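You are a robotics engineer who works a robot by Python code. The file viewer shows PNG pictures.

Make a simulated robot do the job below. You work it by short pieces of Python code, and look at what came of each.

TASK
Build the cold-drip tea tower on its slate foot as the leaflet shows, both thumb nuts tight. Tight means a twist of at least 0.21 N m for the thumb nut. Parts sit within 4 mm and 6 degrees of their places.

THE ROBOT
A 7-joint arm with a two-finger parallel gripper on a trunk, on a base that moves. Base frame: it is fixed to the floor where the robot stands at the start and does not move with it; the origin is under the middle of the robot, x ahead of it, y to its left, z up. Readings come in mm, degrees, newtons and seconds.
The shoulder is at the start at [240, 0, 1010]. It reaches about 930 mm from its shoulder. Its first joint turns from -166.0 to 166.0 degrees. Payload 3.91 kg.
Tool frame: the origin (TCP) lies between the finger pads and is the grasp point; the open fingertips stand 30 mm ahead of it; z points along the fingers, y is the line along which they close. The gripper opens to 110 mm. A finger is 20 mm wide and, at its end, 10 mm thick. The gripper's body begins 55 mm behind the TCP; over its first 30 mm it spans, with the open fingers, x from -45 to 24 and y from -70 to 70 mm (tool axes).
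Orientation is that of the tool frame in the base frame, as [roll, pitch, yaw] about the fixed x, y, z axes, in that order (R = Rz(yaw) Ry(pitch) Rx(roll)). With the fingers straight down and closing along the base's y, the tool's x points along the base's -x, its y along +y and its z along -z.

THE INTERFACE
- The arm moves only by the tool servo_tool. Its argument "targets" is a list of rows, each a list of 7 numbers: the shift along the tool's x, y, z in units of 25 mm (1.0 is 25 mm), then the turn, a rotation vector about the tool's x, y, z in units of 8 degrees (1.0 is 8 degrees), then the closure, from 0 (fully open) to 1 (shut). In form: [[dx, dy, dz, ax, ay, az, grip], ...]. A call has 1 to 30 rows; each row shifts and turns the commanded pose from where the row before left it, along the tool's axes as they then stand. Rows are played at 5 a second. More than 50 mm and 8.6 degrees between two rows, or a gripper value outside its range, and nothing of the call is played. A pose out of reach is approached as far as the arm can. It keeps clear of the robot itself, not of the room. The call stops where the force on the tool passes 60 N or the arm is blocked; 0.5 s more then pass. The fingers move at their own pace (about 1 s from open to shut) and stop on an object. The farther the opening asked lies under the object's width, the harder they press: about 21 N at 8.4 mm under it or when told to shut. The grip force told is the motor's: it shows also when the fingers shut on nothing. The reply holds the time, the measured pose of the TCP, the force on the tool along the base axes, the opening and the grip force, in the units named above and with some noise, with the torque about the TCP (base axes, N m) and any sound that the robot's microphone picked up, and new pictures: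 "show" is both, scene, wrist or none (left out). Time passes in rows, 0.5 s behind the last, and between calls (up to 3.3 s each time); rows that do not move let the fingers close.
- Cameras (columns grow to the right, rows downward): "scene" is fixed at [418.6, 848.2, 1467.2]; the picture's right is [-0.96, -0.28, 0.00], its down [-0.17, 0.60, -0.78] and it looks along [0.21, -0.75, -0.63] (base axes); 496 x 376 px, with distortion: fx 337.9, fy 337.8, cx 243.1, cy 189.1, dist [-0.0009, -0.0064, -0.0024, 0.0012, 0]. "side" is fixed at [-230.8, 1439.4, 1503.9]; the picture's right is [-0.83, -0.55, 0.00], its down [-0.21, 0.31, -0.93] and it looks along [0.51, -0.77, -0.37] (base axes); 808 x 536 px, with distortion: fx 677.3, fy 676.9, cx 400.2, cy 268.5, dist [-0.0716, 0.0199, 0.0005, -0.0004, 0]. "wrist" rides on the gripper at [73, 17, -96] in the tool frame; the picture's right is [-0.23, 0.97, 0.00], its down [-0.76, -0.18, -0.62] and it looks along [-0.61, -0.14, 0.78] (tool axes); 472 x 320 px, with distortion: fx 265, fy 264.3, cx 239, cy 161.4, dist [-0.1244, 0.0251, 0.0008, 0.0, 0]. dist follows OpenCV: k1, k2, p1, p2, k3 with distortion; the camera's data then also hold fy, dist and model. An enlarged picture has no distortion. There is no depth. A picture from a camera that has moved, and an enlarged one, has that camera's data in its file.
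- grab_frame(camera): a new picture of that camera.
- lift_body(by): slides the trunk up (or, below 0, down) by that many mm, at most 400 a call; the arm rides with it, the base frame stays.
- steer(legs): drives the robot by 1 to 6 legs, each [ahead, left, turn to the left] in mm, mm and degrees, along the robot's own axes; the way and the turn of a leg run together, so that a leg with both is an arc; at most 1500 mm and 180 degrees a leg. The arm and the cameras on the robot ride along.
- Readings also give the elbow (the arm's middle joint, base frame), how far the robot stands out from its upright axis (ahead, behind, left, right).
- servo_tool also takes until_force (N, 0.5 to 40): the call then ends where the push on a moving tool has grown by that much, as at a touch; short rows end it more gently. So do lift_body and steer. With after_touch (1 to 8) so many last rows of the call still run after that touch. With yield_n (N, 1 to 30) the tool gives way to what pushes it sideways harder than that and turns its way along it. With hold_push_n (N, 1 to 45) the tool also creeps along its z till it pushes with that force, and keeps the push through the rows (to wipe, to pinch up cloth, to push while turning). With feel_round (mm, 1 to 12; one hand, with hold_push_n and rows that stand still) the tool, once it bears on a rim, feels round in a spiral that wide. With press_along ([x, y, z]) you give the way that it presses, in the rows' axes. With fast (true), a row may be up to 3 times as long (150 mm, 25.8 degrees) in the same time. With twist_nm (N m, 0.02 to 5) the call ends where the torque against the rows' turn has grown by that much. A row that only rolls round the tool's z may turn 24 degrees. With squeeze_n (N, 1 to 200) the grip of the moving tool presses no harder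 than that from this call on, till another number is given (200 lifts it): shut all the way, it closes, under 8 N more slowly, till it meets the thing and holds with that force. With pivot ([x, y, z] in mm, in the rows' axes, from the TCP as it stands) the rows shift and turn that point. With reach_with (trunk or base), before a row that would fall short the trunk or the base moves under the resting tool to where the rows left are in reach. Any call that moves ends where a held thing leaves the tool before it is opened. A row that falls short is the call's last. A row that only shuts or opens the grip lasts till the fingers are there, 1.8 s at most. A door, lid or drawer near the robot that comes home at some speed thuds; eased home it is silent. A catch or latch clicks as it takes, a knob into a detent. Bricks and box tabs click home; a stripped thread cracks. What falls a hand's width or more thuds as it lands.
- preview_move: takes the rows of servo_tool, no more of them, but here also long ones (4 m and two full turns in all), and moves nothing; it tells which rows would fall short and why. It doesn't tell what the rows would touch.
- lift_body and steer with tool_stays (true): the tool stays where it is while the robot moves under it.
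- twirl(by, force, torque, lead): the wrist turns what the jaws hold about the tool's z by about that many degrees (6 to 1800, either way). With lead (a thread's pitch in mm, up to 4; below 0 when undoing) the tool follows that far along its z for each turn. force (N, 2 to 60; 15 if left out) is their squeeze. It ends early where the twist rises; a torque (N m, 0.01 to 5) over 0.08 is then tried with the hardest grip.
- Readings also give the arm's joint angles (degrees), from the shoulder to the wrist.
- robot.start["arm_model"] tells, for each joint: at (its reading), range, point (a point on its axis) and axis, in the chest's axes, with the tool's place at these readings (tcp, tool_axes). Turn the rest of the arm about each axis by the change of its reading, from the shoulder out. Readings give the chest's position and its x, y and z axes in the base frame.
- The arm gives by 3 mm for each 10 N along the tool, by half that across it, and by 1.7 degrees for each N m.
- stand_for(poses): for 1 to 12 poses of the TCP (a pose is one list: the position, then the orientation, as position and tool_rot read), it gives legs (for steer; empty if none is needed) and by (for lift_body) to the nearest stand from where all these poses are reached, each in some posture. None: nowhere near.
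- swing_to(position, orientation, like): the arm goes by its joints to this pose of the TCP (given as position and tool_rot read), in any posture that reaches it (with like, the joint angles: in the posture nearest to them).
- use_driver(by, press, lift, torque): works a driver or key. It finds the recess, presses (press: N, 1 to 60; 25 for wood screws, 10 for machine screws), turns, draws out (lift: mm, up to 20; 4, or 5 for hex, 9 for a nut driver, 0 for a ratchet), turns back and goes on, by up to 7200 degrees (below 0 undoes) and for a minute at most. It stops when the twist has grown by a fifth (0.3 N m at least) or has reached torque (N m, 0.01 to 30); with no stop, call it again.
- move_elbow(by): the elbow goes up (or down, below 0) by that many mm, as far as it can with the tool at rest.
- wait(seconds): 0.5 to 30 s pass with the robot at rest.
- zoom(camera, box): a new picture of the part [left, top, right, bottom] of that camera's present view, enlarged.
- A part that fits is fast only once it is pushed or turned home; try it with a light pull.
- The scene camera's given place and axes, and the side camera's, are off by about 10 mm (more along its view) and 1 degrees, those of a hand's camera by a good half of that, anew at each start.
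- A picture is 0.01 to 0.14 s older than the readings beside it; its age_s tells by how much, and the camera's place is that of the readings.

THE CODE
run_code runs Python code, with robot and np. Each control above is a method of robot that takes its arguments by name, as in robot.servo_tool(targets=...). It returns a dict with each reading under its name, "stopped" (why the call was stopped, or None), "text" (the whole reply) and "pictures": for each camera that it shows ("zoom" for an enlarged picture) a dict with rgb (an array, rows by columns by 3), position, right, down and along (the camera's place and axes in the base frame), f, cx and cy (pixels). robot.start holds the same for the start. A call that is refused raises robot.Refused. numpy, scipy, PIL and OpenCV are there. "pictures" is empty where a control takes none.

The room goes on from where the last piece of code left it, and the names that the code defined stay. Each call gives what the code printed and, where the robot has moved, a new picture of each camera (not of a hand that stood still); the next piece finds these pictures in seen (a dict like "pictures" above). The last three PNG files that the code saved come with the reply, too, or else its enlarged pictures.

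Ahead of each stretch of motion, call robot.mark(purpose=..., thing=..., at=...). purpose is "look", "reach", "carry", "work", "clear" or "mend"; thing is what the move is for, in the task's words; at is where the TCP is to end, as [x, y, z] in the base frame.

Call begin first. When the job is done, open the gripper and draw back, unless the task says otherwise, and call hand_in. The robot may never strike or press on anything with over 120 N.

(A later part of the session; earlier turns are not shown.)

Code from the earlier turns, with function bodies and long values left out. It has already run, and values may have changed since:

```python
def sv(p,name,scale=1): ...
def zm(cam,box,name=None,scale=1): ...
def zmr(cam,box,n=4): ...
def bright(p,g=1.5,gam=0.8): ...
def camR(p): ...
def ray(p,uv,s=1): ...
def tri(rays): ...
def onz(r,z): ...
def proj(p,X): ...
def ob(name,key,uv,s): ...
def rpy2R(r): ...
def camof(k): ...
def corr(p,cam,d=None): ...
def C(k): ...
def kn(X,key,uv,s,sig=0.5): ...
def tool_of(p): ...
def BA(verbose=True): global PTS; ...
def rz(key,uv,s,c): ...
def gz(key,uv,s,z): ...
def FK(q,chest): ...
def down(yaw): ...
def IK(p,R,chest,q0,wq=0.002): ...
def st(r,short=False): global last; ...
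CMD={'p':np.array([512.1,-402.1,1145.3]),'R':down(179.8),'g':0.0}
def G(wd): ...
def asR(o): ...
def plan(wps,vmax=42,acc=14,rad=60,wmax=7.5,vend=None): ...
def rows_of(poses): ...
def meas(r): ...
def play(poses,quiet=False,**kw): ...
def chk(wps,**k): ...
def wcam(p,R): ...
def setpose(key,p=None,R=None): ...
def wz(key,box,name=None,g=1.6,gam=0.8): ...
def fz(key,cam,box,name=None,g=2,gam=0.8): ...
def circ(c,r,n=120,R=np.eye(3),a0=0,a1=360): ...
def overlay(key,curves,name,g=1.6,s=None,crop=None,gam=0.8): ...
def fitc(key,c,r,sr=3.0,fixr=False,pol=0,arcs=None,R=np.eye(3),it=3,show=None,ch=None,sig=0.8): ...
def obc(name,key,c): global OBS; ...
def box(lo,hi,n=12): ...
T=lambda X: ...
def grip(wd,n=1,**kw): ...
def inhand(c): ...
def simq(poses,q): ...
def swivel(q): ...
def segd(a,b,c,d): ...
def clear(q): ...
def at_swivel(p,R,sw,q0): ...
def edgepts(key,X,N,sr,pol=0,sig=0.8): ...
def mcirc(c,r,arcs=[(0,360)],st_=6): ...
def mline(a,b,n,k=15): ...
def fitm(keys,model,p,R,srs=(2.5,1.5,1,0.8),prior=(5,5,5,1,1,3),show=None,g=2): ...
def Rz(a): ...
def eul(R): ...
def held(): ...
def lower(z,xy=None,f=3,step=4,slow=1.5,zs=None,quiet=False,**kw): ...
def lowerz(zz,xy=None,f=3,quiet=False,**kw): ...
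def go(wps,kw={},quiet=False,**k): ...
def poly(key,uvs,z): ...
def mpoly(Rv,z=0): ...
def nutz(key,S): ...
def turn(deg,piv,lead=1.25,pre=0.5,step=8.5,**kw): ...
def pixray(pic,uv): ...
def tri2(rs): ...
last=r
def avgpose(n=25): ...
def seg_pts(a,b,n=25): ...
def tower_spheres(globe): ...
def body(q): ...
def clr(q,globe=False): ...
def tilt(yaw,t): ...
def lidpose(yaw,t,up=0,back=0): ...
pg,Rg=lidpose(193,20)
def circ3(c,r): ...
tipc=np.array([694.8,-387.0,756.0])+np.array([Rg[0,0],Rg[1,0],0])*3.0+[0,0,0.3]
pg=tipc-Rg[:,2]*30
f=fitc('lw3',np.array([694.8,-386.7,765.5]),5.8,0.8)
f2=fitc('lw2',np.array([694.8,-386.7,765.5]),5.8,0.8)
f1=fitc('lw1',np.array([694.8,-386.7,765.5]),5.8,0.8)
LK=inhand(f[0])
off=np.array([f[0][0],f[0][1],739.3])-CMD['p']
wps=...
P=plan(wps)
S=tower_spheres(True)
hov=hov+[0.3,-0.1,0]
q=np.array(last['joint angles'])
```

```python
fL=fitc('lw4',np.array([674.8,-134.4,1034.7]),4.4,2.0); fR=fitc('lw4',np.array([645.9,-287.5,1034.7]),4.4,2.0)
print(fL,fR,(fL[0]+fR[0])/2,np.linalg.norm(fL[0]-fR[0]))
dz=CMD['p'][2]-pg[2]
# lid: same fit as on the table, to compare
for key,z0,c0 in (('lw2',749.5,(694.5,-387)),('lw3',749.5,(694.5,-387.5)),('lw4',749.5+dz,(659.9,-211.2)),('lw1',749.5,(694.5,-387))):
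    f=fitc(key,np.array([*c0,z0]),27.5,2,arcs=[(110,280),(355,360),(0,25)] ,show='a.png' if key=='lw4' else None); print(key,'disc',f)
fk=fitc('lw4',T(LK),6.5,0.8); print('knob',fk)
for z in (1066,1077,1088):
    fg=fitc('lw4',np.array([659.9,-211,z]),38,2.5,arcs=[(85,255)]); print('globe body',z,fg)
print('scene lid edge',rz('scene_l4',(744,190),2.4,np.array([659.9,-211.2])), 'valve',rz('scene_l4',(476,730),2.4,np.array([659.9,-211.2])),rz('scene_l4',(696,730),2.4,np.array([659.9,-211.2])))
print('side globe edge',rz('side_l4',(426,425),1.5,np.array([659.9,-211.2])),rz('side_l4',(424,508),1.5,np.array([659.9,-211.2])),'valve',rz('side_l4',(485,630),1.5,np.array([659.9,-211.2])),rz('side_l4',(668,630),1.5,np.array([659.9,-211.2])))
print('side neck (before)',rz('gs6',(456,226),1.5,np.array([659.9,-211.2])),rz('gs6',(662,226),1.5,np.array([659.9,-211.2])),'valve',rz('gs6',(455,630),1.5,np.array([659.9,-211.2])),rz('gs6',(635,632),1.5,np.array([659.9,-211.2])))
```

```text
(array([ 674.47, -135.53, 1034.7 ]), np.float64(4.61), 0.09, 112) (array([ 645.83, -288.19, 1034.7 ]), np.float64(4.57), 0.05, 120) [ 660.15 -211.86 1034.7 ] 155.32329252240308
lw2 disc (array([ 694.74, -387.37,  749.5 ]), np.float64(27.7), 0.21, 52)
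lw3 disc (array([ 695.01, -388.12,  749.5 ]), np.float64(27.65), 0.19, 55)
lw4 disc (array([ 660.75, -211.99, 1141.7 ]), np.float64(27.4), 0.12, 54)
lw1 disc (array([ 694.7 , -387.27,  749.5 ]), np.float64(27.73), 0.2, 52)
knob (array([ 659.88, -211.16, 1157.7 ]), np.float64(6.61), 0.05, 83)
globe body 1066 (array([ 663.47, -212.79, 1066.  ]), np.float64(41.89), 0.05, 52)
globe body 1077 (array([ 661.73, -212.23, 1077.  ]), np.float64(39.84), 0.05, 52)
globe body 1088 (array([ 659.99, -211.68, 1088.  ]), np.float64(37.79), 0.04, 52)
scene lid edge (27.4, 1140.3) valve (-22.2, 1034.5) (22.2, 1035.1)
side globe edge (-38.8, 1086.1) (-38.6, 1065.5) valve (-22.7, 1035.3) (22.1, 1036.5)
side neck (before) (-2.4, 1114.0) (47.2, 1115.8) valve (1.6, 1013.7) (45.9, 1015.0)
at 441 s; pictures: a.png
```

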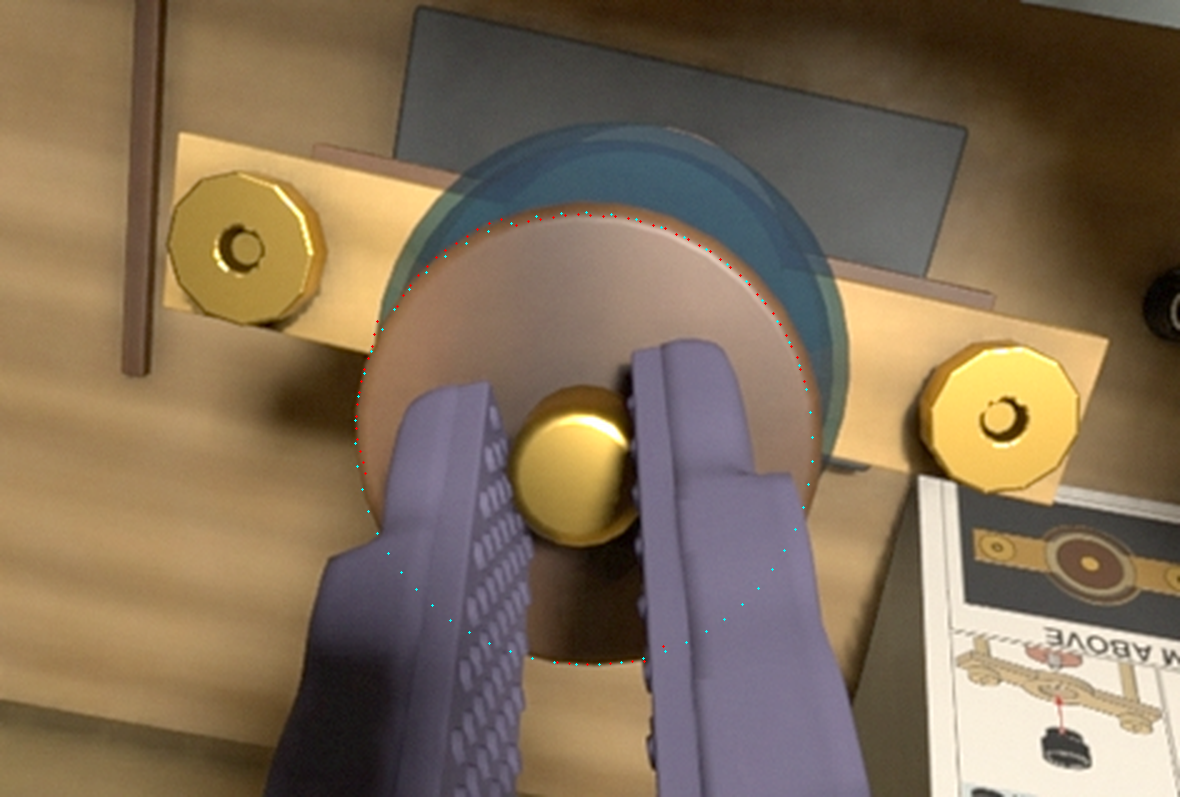

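```python
xy=CMD['p'][:2]+[0,-0.15]
r=lowerz([1172,1169,1167.5,1166,1164.5,1163.5,1162.5,1161.5,1160.5,1159.5,1158.5],xy=xy,f=2.5)
print(CMD['p'], eul(CMD['R']))
wz('lw5',[150,40,330,200],'a.png',1.8)
fz('side_l5','side',[435,120,500,190],'b.png')
fz('scene_l5','scene',[232,35,287,90],'c.png',3)
```

```text
time_s: 443.3
position: [667.3, -209.6, 1160.0]
tool_rot: [179.9, -19.9, -166.9]
ft_force: [-0.1, -0.4, 0.6]
wrist_torque: [-0.01, -0.04, 0.01]
gripper_width: 14.4
grasp_force: 21.1
joint angles: [-40.4, 101.5, 59.8, 122.1, 43.0, 103.0, 72.2]
elbow: [701.4, 141.9, 1226.4]
joints allow a turn about the tool's z of: [110.0, -260.0]
trunk travel left (down, up): [-653.0, 30.0]
robot x, y, heading: [171.2, -59.3, 0.1]
stands out: [620.0, 340.0, 340.0, 340.0]
chest position: [313.9, -59.5, 1137.4]
chest axes: [[1.0, -0.0015, 0.0], [0.0015, 1.0, 0.0], [0.0, 0.0, 1.0]]
stopped in row 10: the force on the tool changed by as much as was asked; the commanded pose now lies on the row's line, as far along as the tool got
  err [-0.5  0.   0.5]
[ 667.83 -209.61 1159.5 ] [-180.  -20. -167.]
lw5 reading-cmd [-0.9  1.8  2.4]
at 443 s; pictures: scene, wrist, side, a.png, b.png, c.png
```

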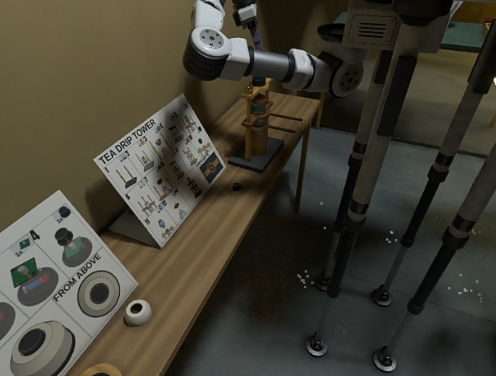

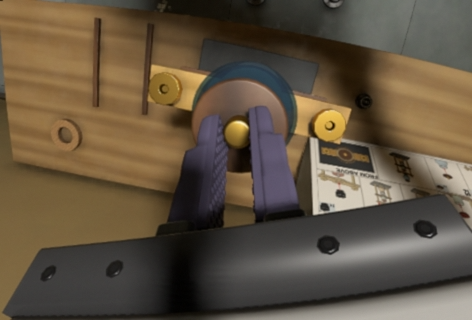

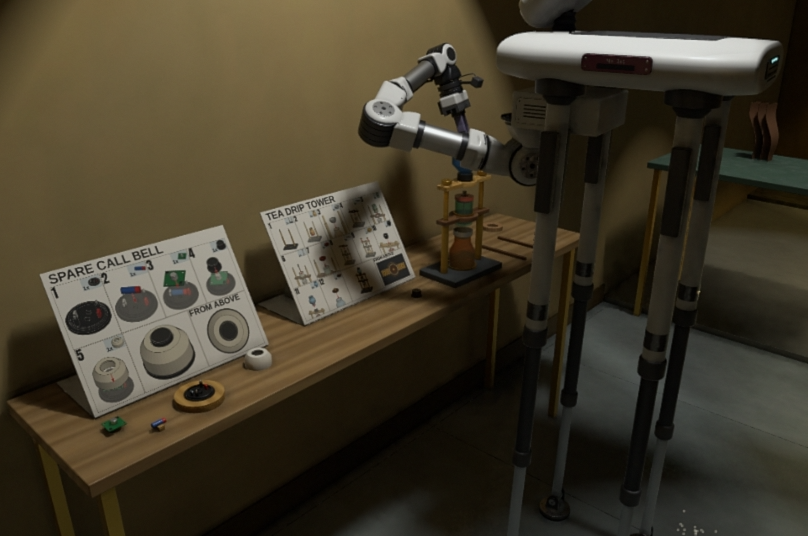

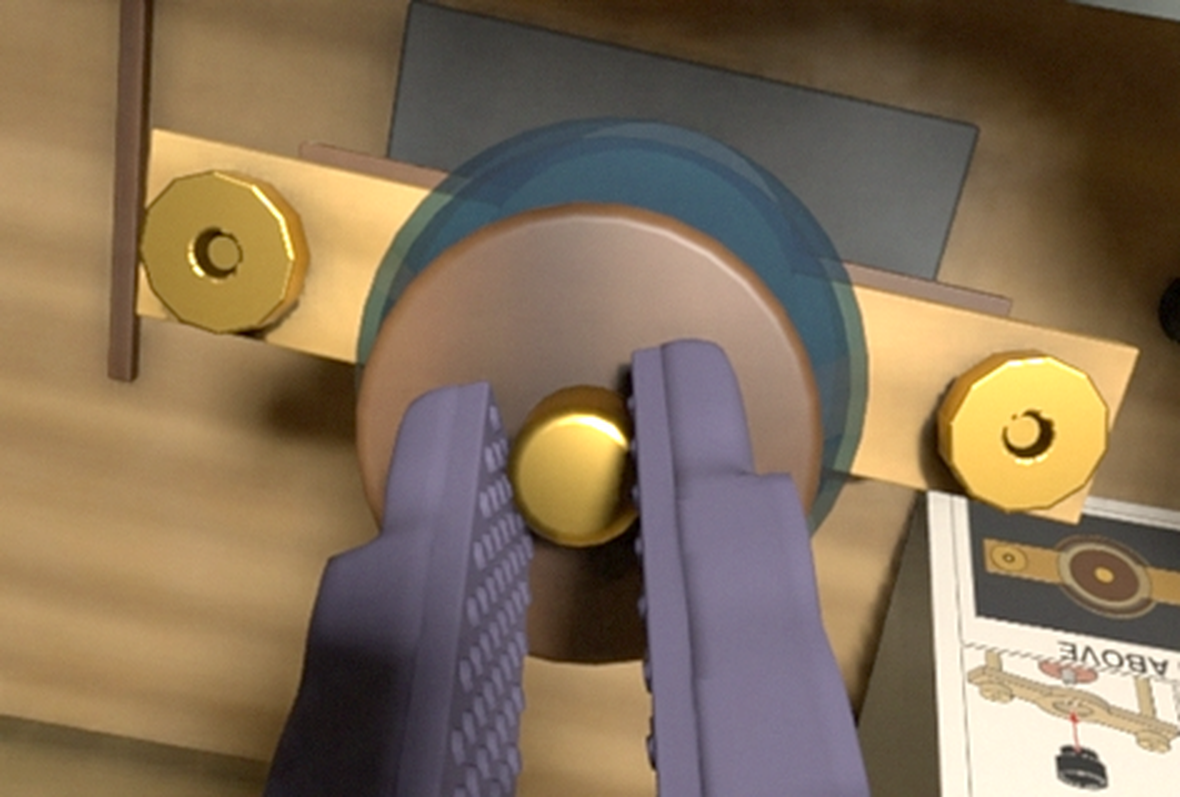

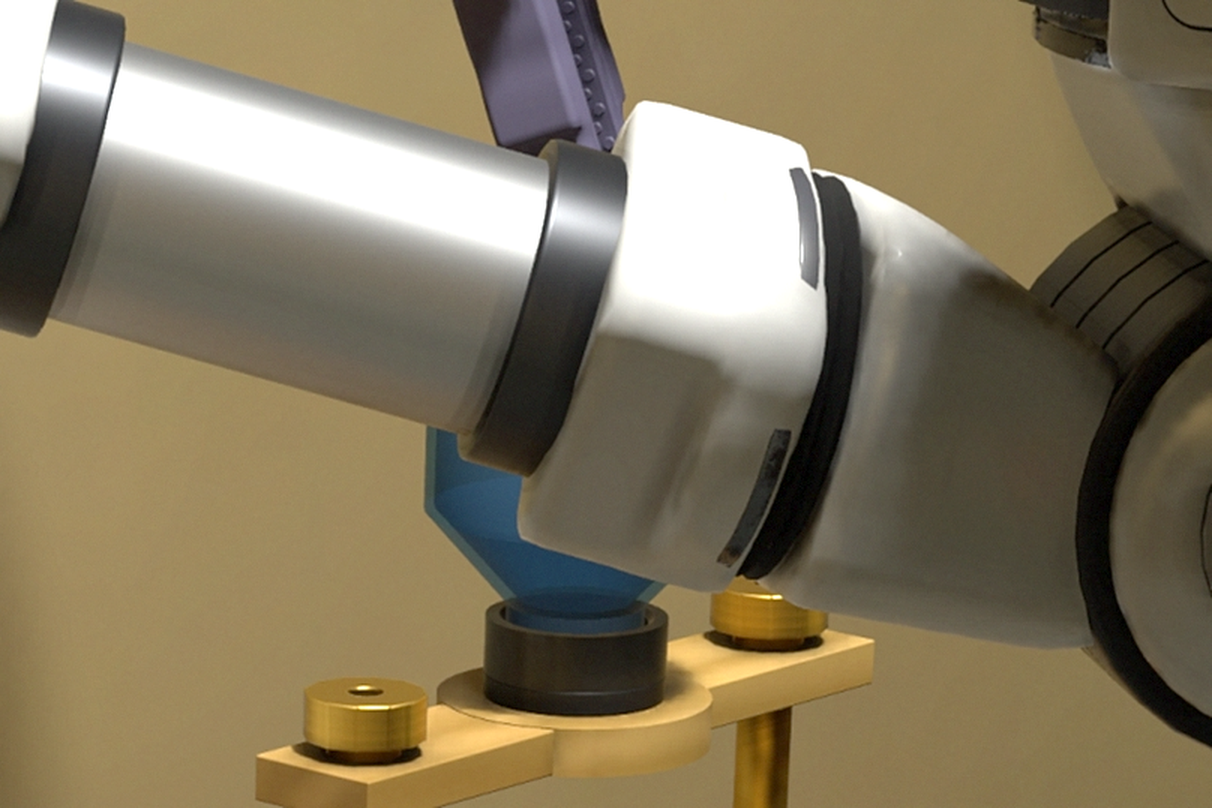

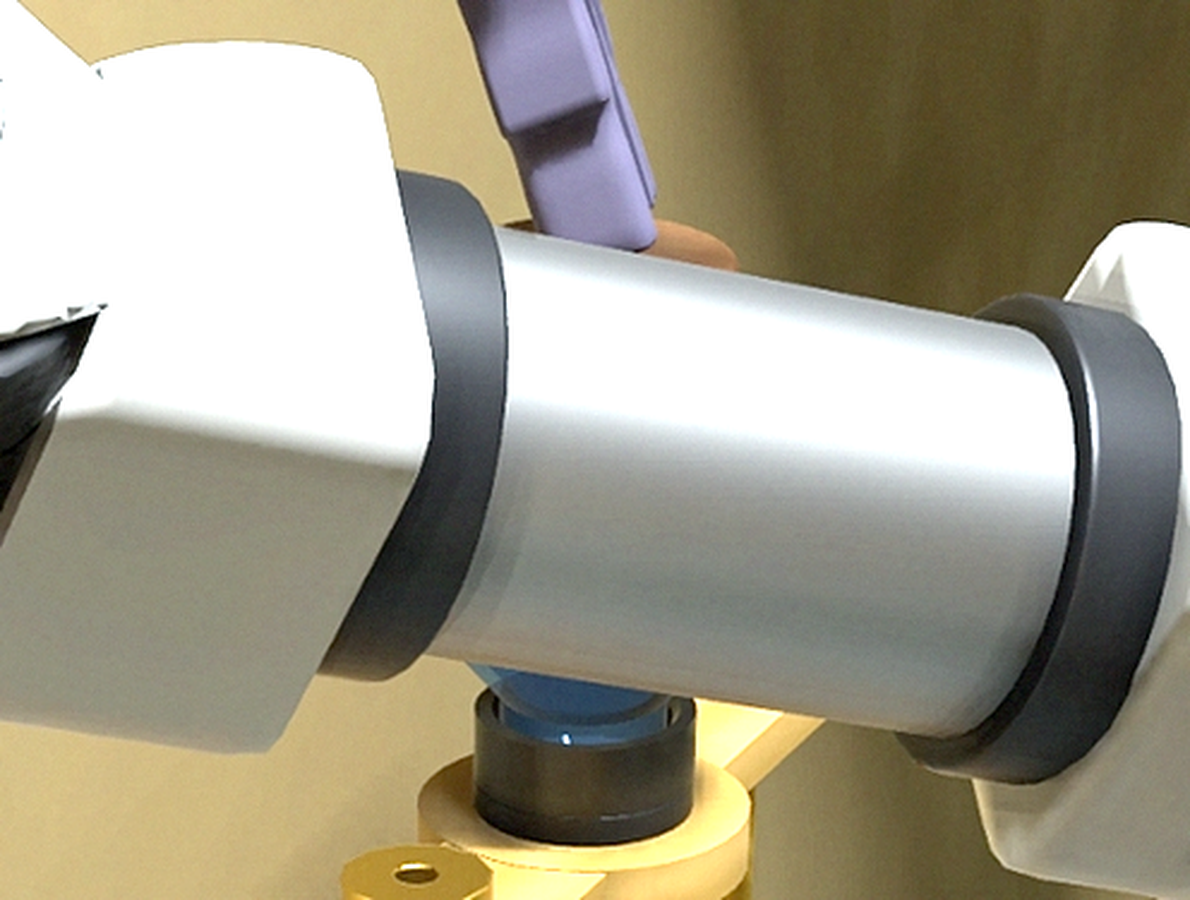

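```python
def occl(q,cam):
    o=np.array(seen[cam]['position'],float); B=body(q); m=1e9
    for z in (1030,1080,1125,1145):
        X=np.array([660,-211,z]); d=(X-o); L=np.linalg.norm(d); d/=L
        v=B[:,:3]-o; t=v@d; ok=t<L
        pe=np.linalg.norm(v-t[:,None]*d,axis=1)-B[:,3]
        if ok.any(): m=min(m,pe[ok].min())
    return round(m)
q=np.array(last['joint angles'])
for p in ([690,-210,1240],[680,-350,1230],[640,-420,1230],[650,-480,1230],[600,-480,1200],[700,-450,1240],[690,-60,1230],[690,0,1220],[680,60,1200],[660,120,1200]):
    s=''
    for sw in (-5,5):
        qq=at_swivel(np.array(p,float),tilt(193,20),sw,q); s+=' %s side %d scene %d |'%(clr(qq,True),occl(qq,'side'),occl(qq,'scene'))
    print(p,s,np.round(qq))
```

```text
[690, -210, 1240]  (152, 4, 111) side -47 scene -45 | (152, 4, 111) side -36 scene -32 | [-42. 115.  59. 109.  34. 106.  81.]
[680, -350, 1230]  (132, 0, 103) side -40 scene -39 | (149, 4, 103) side -28 scene -20 | [-17. 114.  66. 100.  41. 101.  70.]
[640, -420, 1230]  (97, 0, 109) side -30 scene -25 | (121, 0, 122) side -17 scene -8 | [ -5. 114.  68.  96.  44.  99.  62.]
[650, -480, 1230]  (72, 0, 105) side -18 scene -11 | (96, 0, 114) side -5 scene 5 | [  6. 115.  73.  84.  47. 100.  64.]
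[600, -480, 1200]  (61, 0, 114) side -25 scene -20 | (89, 0, 126) side -11 scene -2 | [  6. 112.  72.  94.  48.  95.  57.]
[700, -450, 1240]  (87, 0, 70) side -21 scene -14 | (108, 0, 70) side -10 scene 1 | [  1. 115.  73.  81.  46. 104.  71.]
[690, -60, 1230]  (172, 4, 130) side -46 scene -42 | (172, 4, 130) side -39 scene -49 | [-69. 114.  57. 115.  33. 112. 102.]
[690, 0, 1220]  (197, 4, 138) side -49 scene -55 | (197, 4, 138) side -38 scene -25 | [-78. 113.  58. 115.  35. 114. 112.]
[680, 60, 1200]  (203, 0, 156) side -46 scene -44 | (203, 0, 156) side -38 scene -12 | [-87. 112.  61. 116.  40. 116. 122.]
[660, 120, 1200]  (203, 0, 184) side -51 scene -34 | (203, 0, 184) side -31 scene 1 | [-96. 112.  62. 114.  43. 119. 134.]
at 443 s; pictures: none, as the robot has not moved
```

```python
p0=CMD['p'].copy(); end=np.array([655,-540,1238.])
wps=[(p0+[6,1,52],None,50),([670,-330,1232],None,80),(end,tilt(193,12),100)]
P=plan(wps)
for sw in (-12,-4,5):
    qq=np.array(last['joint angles']); m=[]
    for a in P:
        qq=at_swivel(a[0],a[1],sw,qq); m.append(clr(qq,True)[0])
    print(sw,m,np.round(qq),occl(qq,'side'),occl(qq,'scene'))
pv=robot.preview_move(targets=rows_of(P))['text']; print(pv)
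if 'every row' in pv:
    robot.mark(purpose='clear',thing='globe lid',at=list(end))
    r=grip(40)
    r=go(wps)
    q=np.array(last['joint angles']); print(swivel(q),clr(q,True))
    fz('side_f1','side',[420,120,515,215],'a.png')
    fz('side_f2','side',[410,195,520,295],'b.png')
    fz('scene_f1','scene',[222,35,302,175],'c.png',3)
```

```text
-12 [77, 95, 116, 125, 133, 117, 97, 77, 60, 49, 45, 43, 43] [ 23. 107.  63.  71.  69. 115.  61.] 3 10
-4 [77, 95, 116, 125, 133, 135, 116, 97, 80, 70, 64, 61, 61] [ 21. 111.  69.  71.  63. 110.  63.] 10 20
5 [77, 95, 116, 125, 133, 148, 135, 117, 102, 91, 84, 81, 80] [ 19. 116.  76.  71.  57. 106.  66.] 18 31
every row is in reach
[667.3, -209.6, 1160.0] [179.9, -19.9, -166.9] F [-0.4, 0.9, -0.2] T [0.03, 0.0, 0.0] w 40.3 0.1 stopped: None
  err [-0.5  0.   0.5] [ 0.11 -0.08  0.07]
time_s: 447.7
position: [653.9, -539.9, 1240.2]
tool_rot: [179.9, -12.0, -167.0]
ft_force: [-0.1, 0.3, -0.4]
wrist_torque: [0.04, -0.02, -0.01]
gripper_width: 99.6
grasp_force: 0.0
joint angles: [18.2, 118.1, 78.8, 71.2, 54.0, 104.0, 67.5]
elbow: [702.9, -195.1, 1311.9]
joints allow a turn about the tool's z of: [110.0, -240.0]
trunk travel left (down, up): [-653.0, 30.0]
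robot x, y, heading: [171.2, -59.3, 0.1]
stands out: [606.0, 340.0, 340.0, 545.0]
chest position: [313.9, -59.5, 1137.2]
chest axes: [[1.0, -0.0015, 0.0], [0.0015, 1.0, 0.0], [0.0, 0.0, 1.0]]
  err [-1.1  0.1  2.2] [ 0.1   0.02 -0.02]
8.9 (89, 0, 129)
at 448 s; pictures: scene, wrist, side, a.png, b.png, c.png
```

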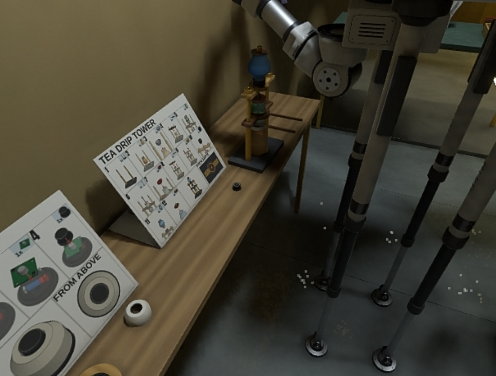

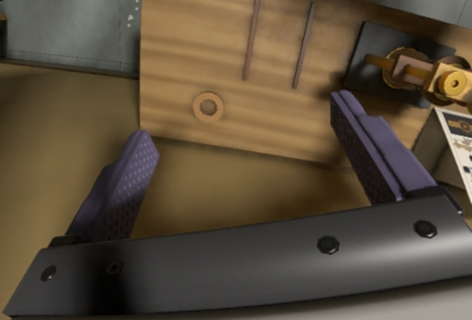

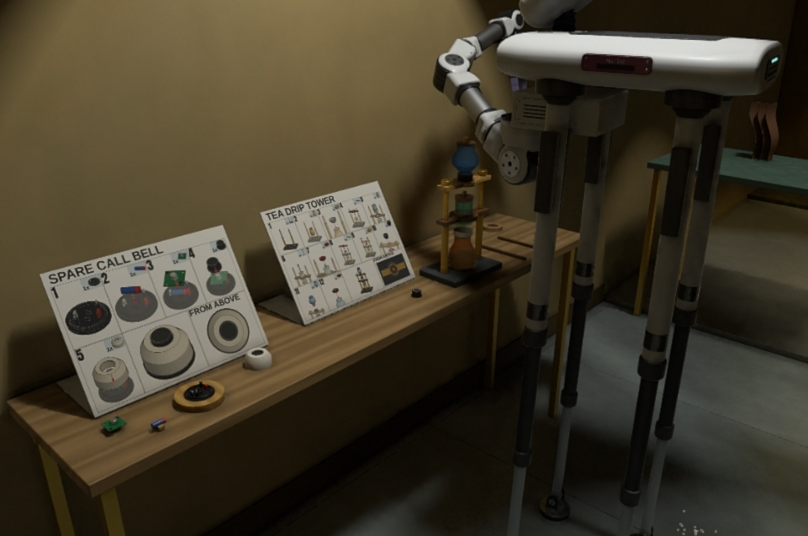

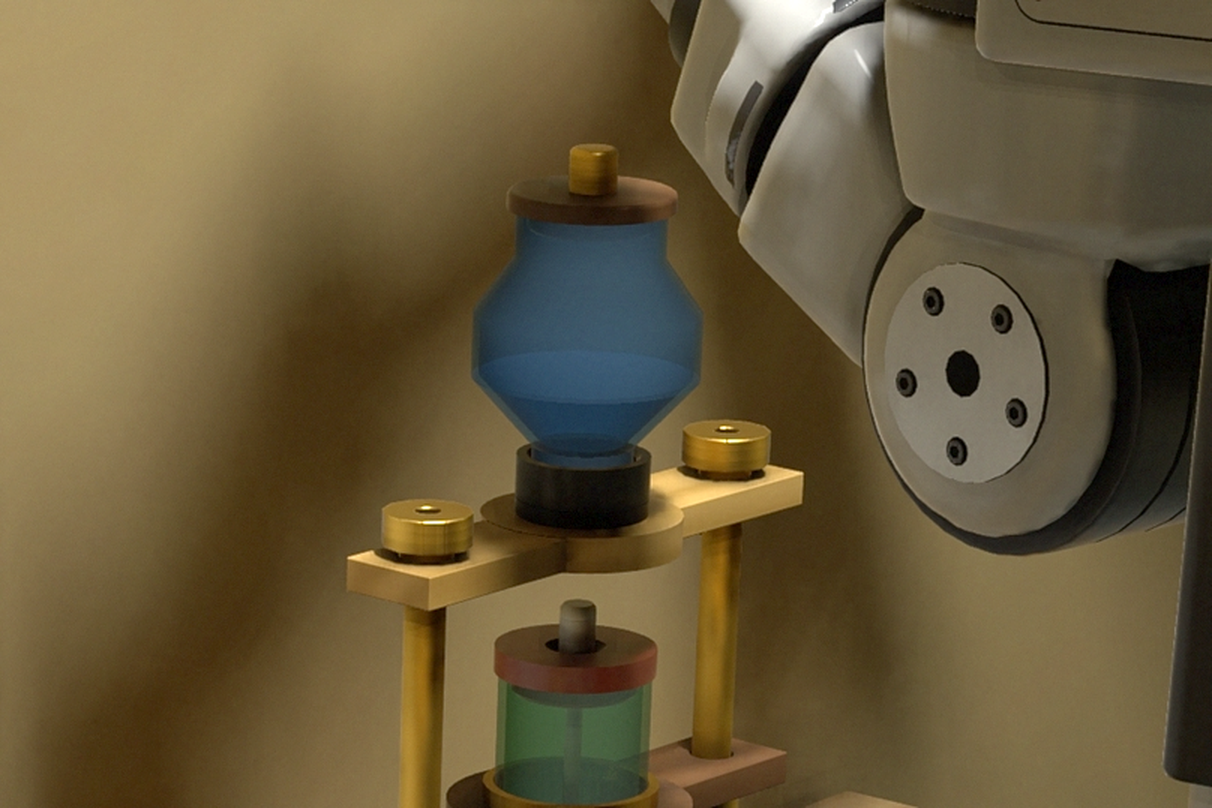

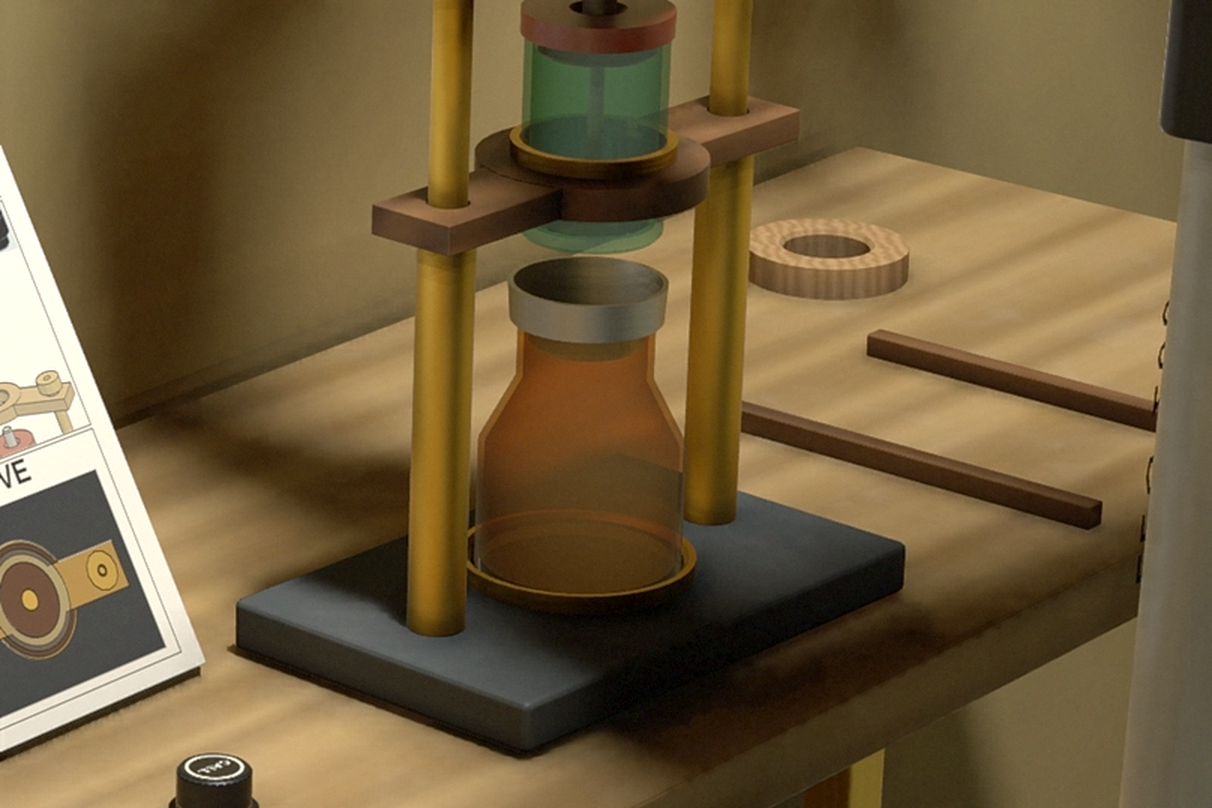

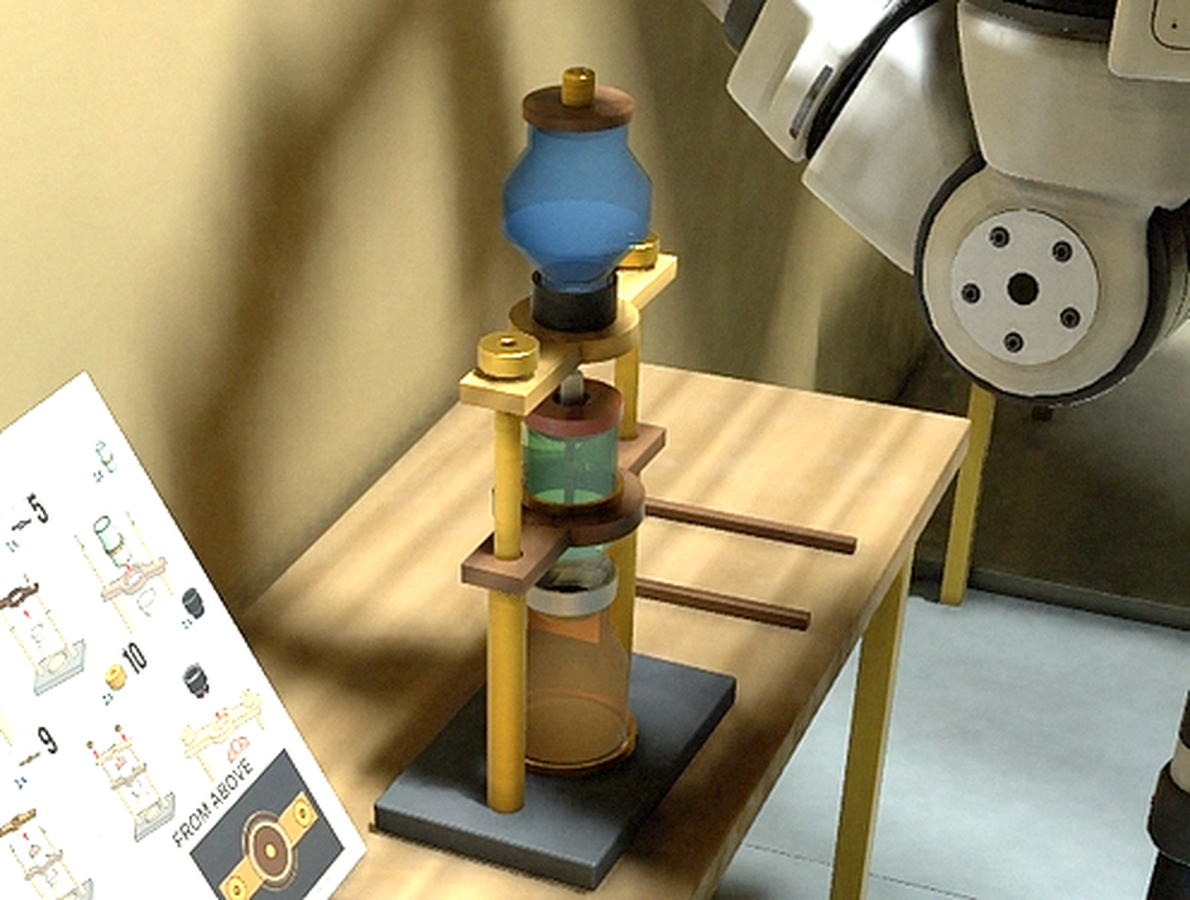

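```python
a=np.array([660.1,-211.1])
def mid(k,l,r_): 
    x=rz(k,l,1.5,a);y=rz(k,r_,1.5,a); return round((x[0]+y[0])/2,1),round((y[0]-x[0])/2,1),round((x[1]+y[1])/2,1)
for n,k,l,r_ in (('lid','side_f1',(507,200),(677,204)),('neck','side_f1',(516,240),(666,242)),('globe','side_f1',(473,345),(702,350)),('valve','side_f1',(516,480),(650,483)),('yoke','side_f1',(481,515),(683,520)),('red','side_f1',(495,655),(657,658)),('filter','side_f1',(560,620),(595,620)),('green','side_f1',(498,720),(650,724)),('lower yoke','side_f2',(476,160),(709,165)),('funnel','side_f2',(509,295),(667,298)),('carafe','side_f2',(477,480),(684,485)),('ring','side_f2',(467,555),(696,560))):
    print(n,mid(k,l,r_))
print('nut L top',rz('side_f1',(428,510),1.5,np.array([674.8,-134.4])),'nut R top',rz('side_f1',(727,430),1.5,np.array([645.9,-287.5])))
from PIL import Image
s0=robot.start['pictures']['side']['rgb']; s1=seen['side']['rgb']
im=np.concatenate([s0[170:460,60:600],s1[170:460,60:600]],0).astype(float)
im=(255*np.clip(im/255*1.8,0,1)**0.8).astype(np.uint8)
Image.fromarray(im).resize((1080,1160),Image.LANCZOS).save('a.png')
fz('side_f3','side',[448,130,484,162],'b.png',2.5)
```

```text
lid (-0.6, 27.8, 1124.2)
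neck (-0.5, 24.5, 1111.2)
globe (-0.4, 37.8, 1075.9)
valve (0.0, 22.3, 1030.5)
yoke (0.1, 33.7, 1018.3)
red (-0.1, 27.2, 970.1)
filter (0.0, 5.9, 982.8)
green (0.1, 25.7, 947.1)
lower yoke (-0.3, 41.5, 917.0)
funnel (0.0, 28.4, 866.4)
carafe (-0.1, 37.7, 794.8)
ring (1.3, 41.9, 765.5)
nut L top (-0.4, 1034.8) nut R top (-0.3, 1034.7)
at 448 s; pictures: a.png, b.png
```

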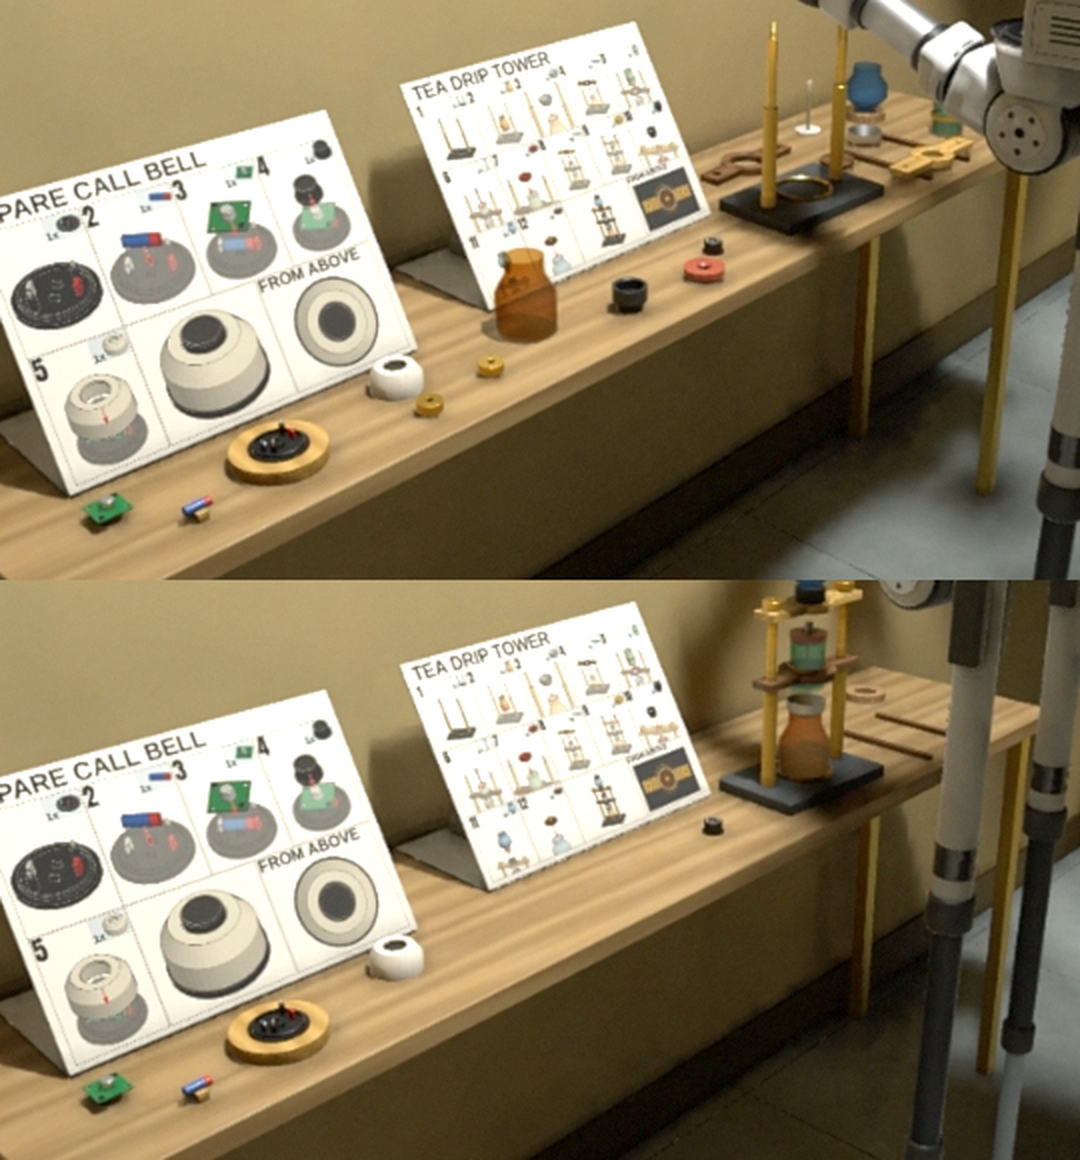

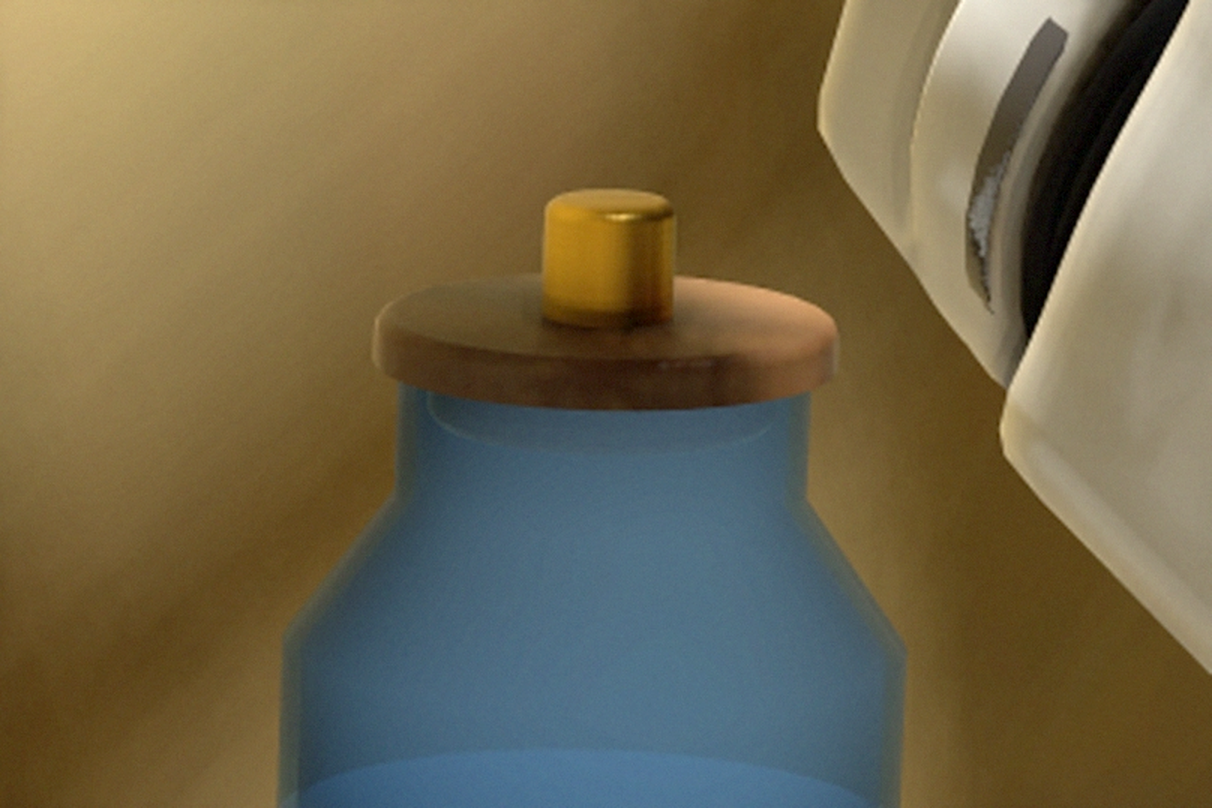

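Request:
hand_in()

```text
Handed in.
```

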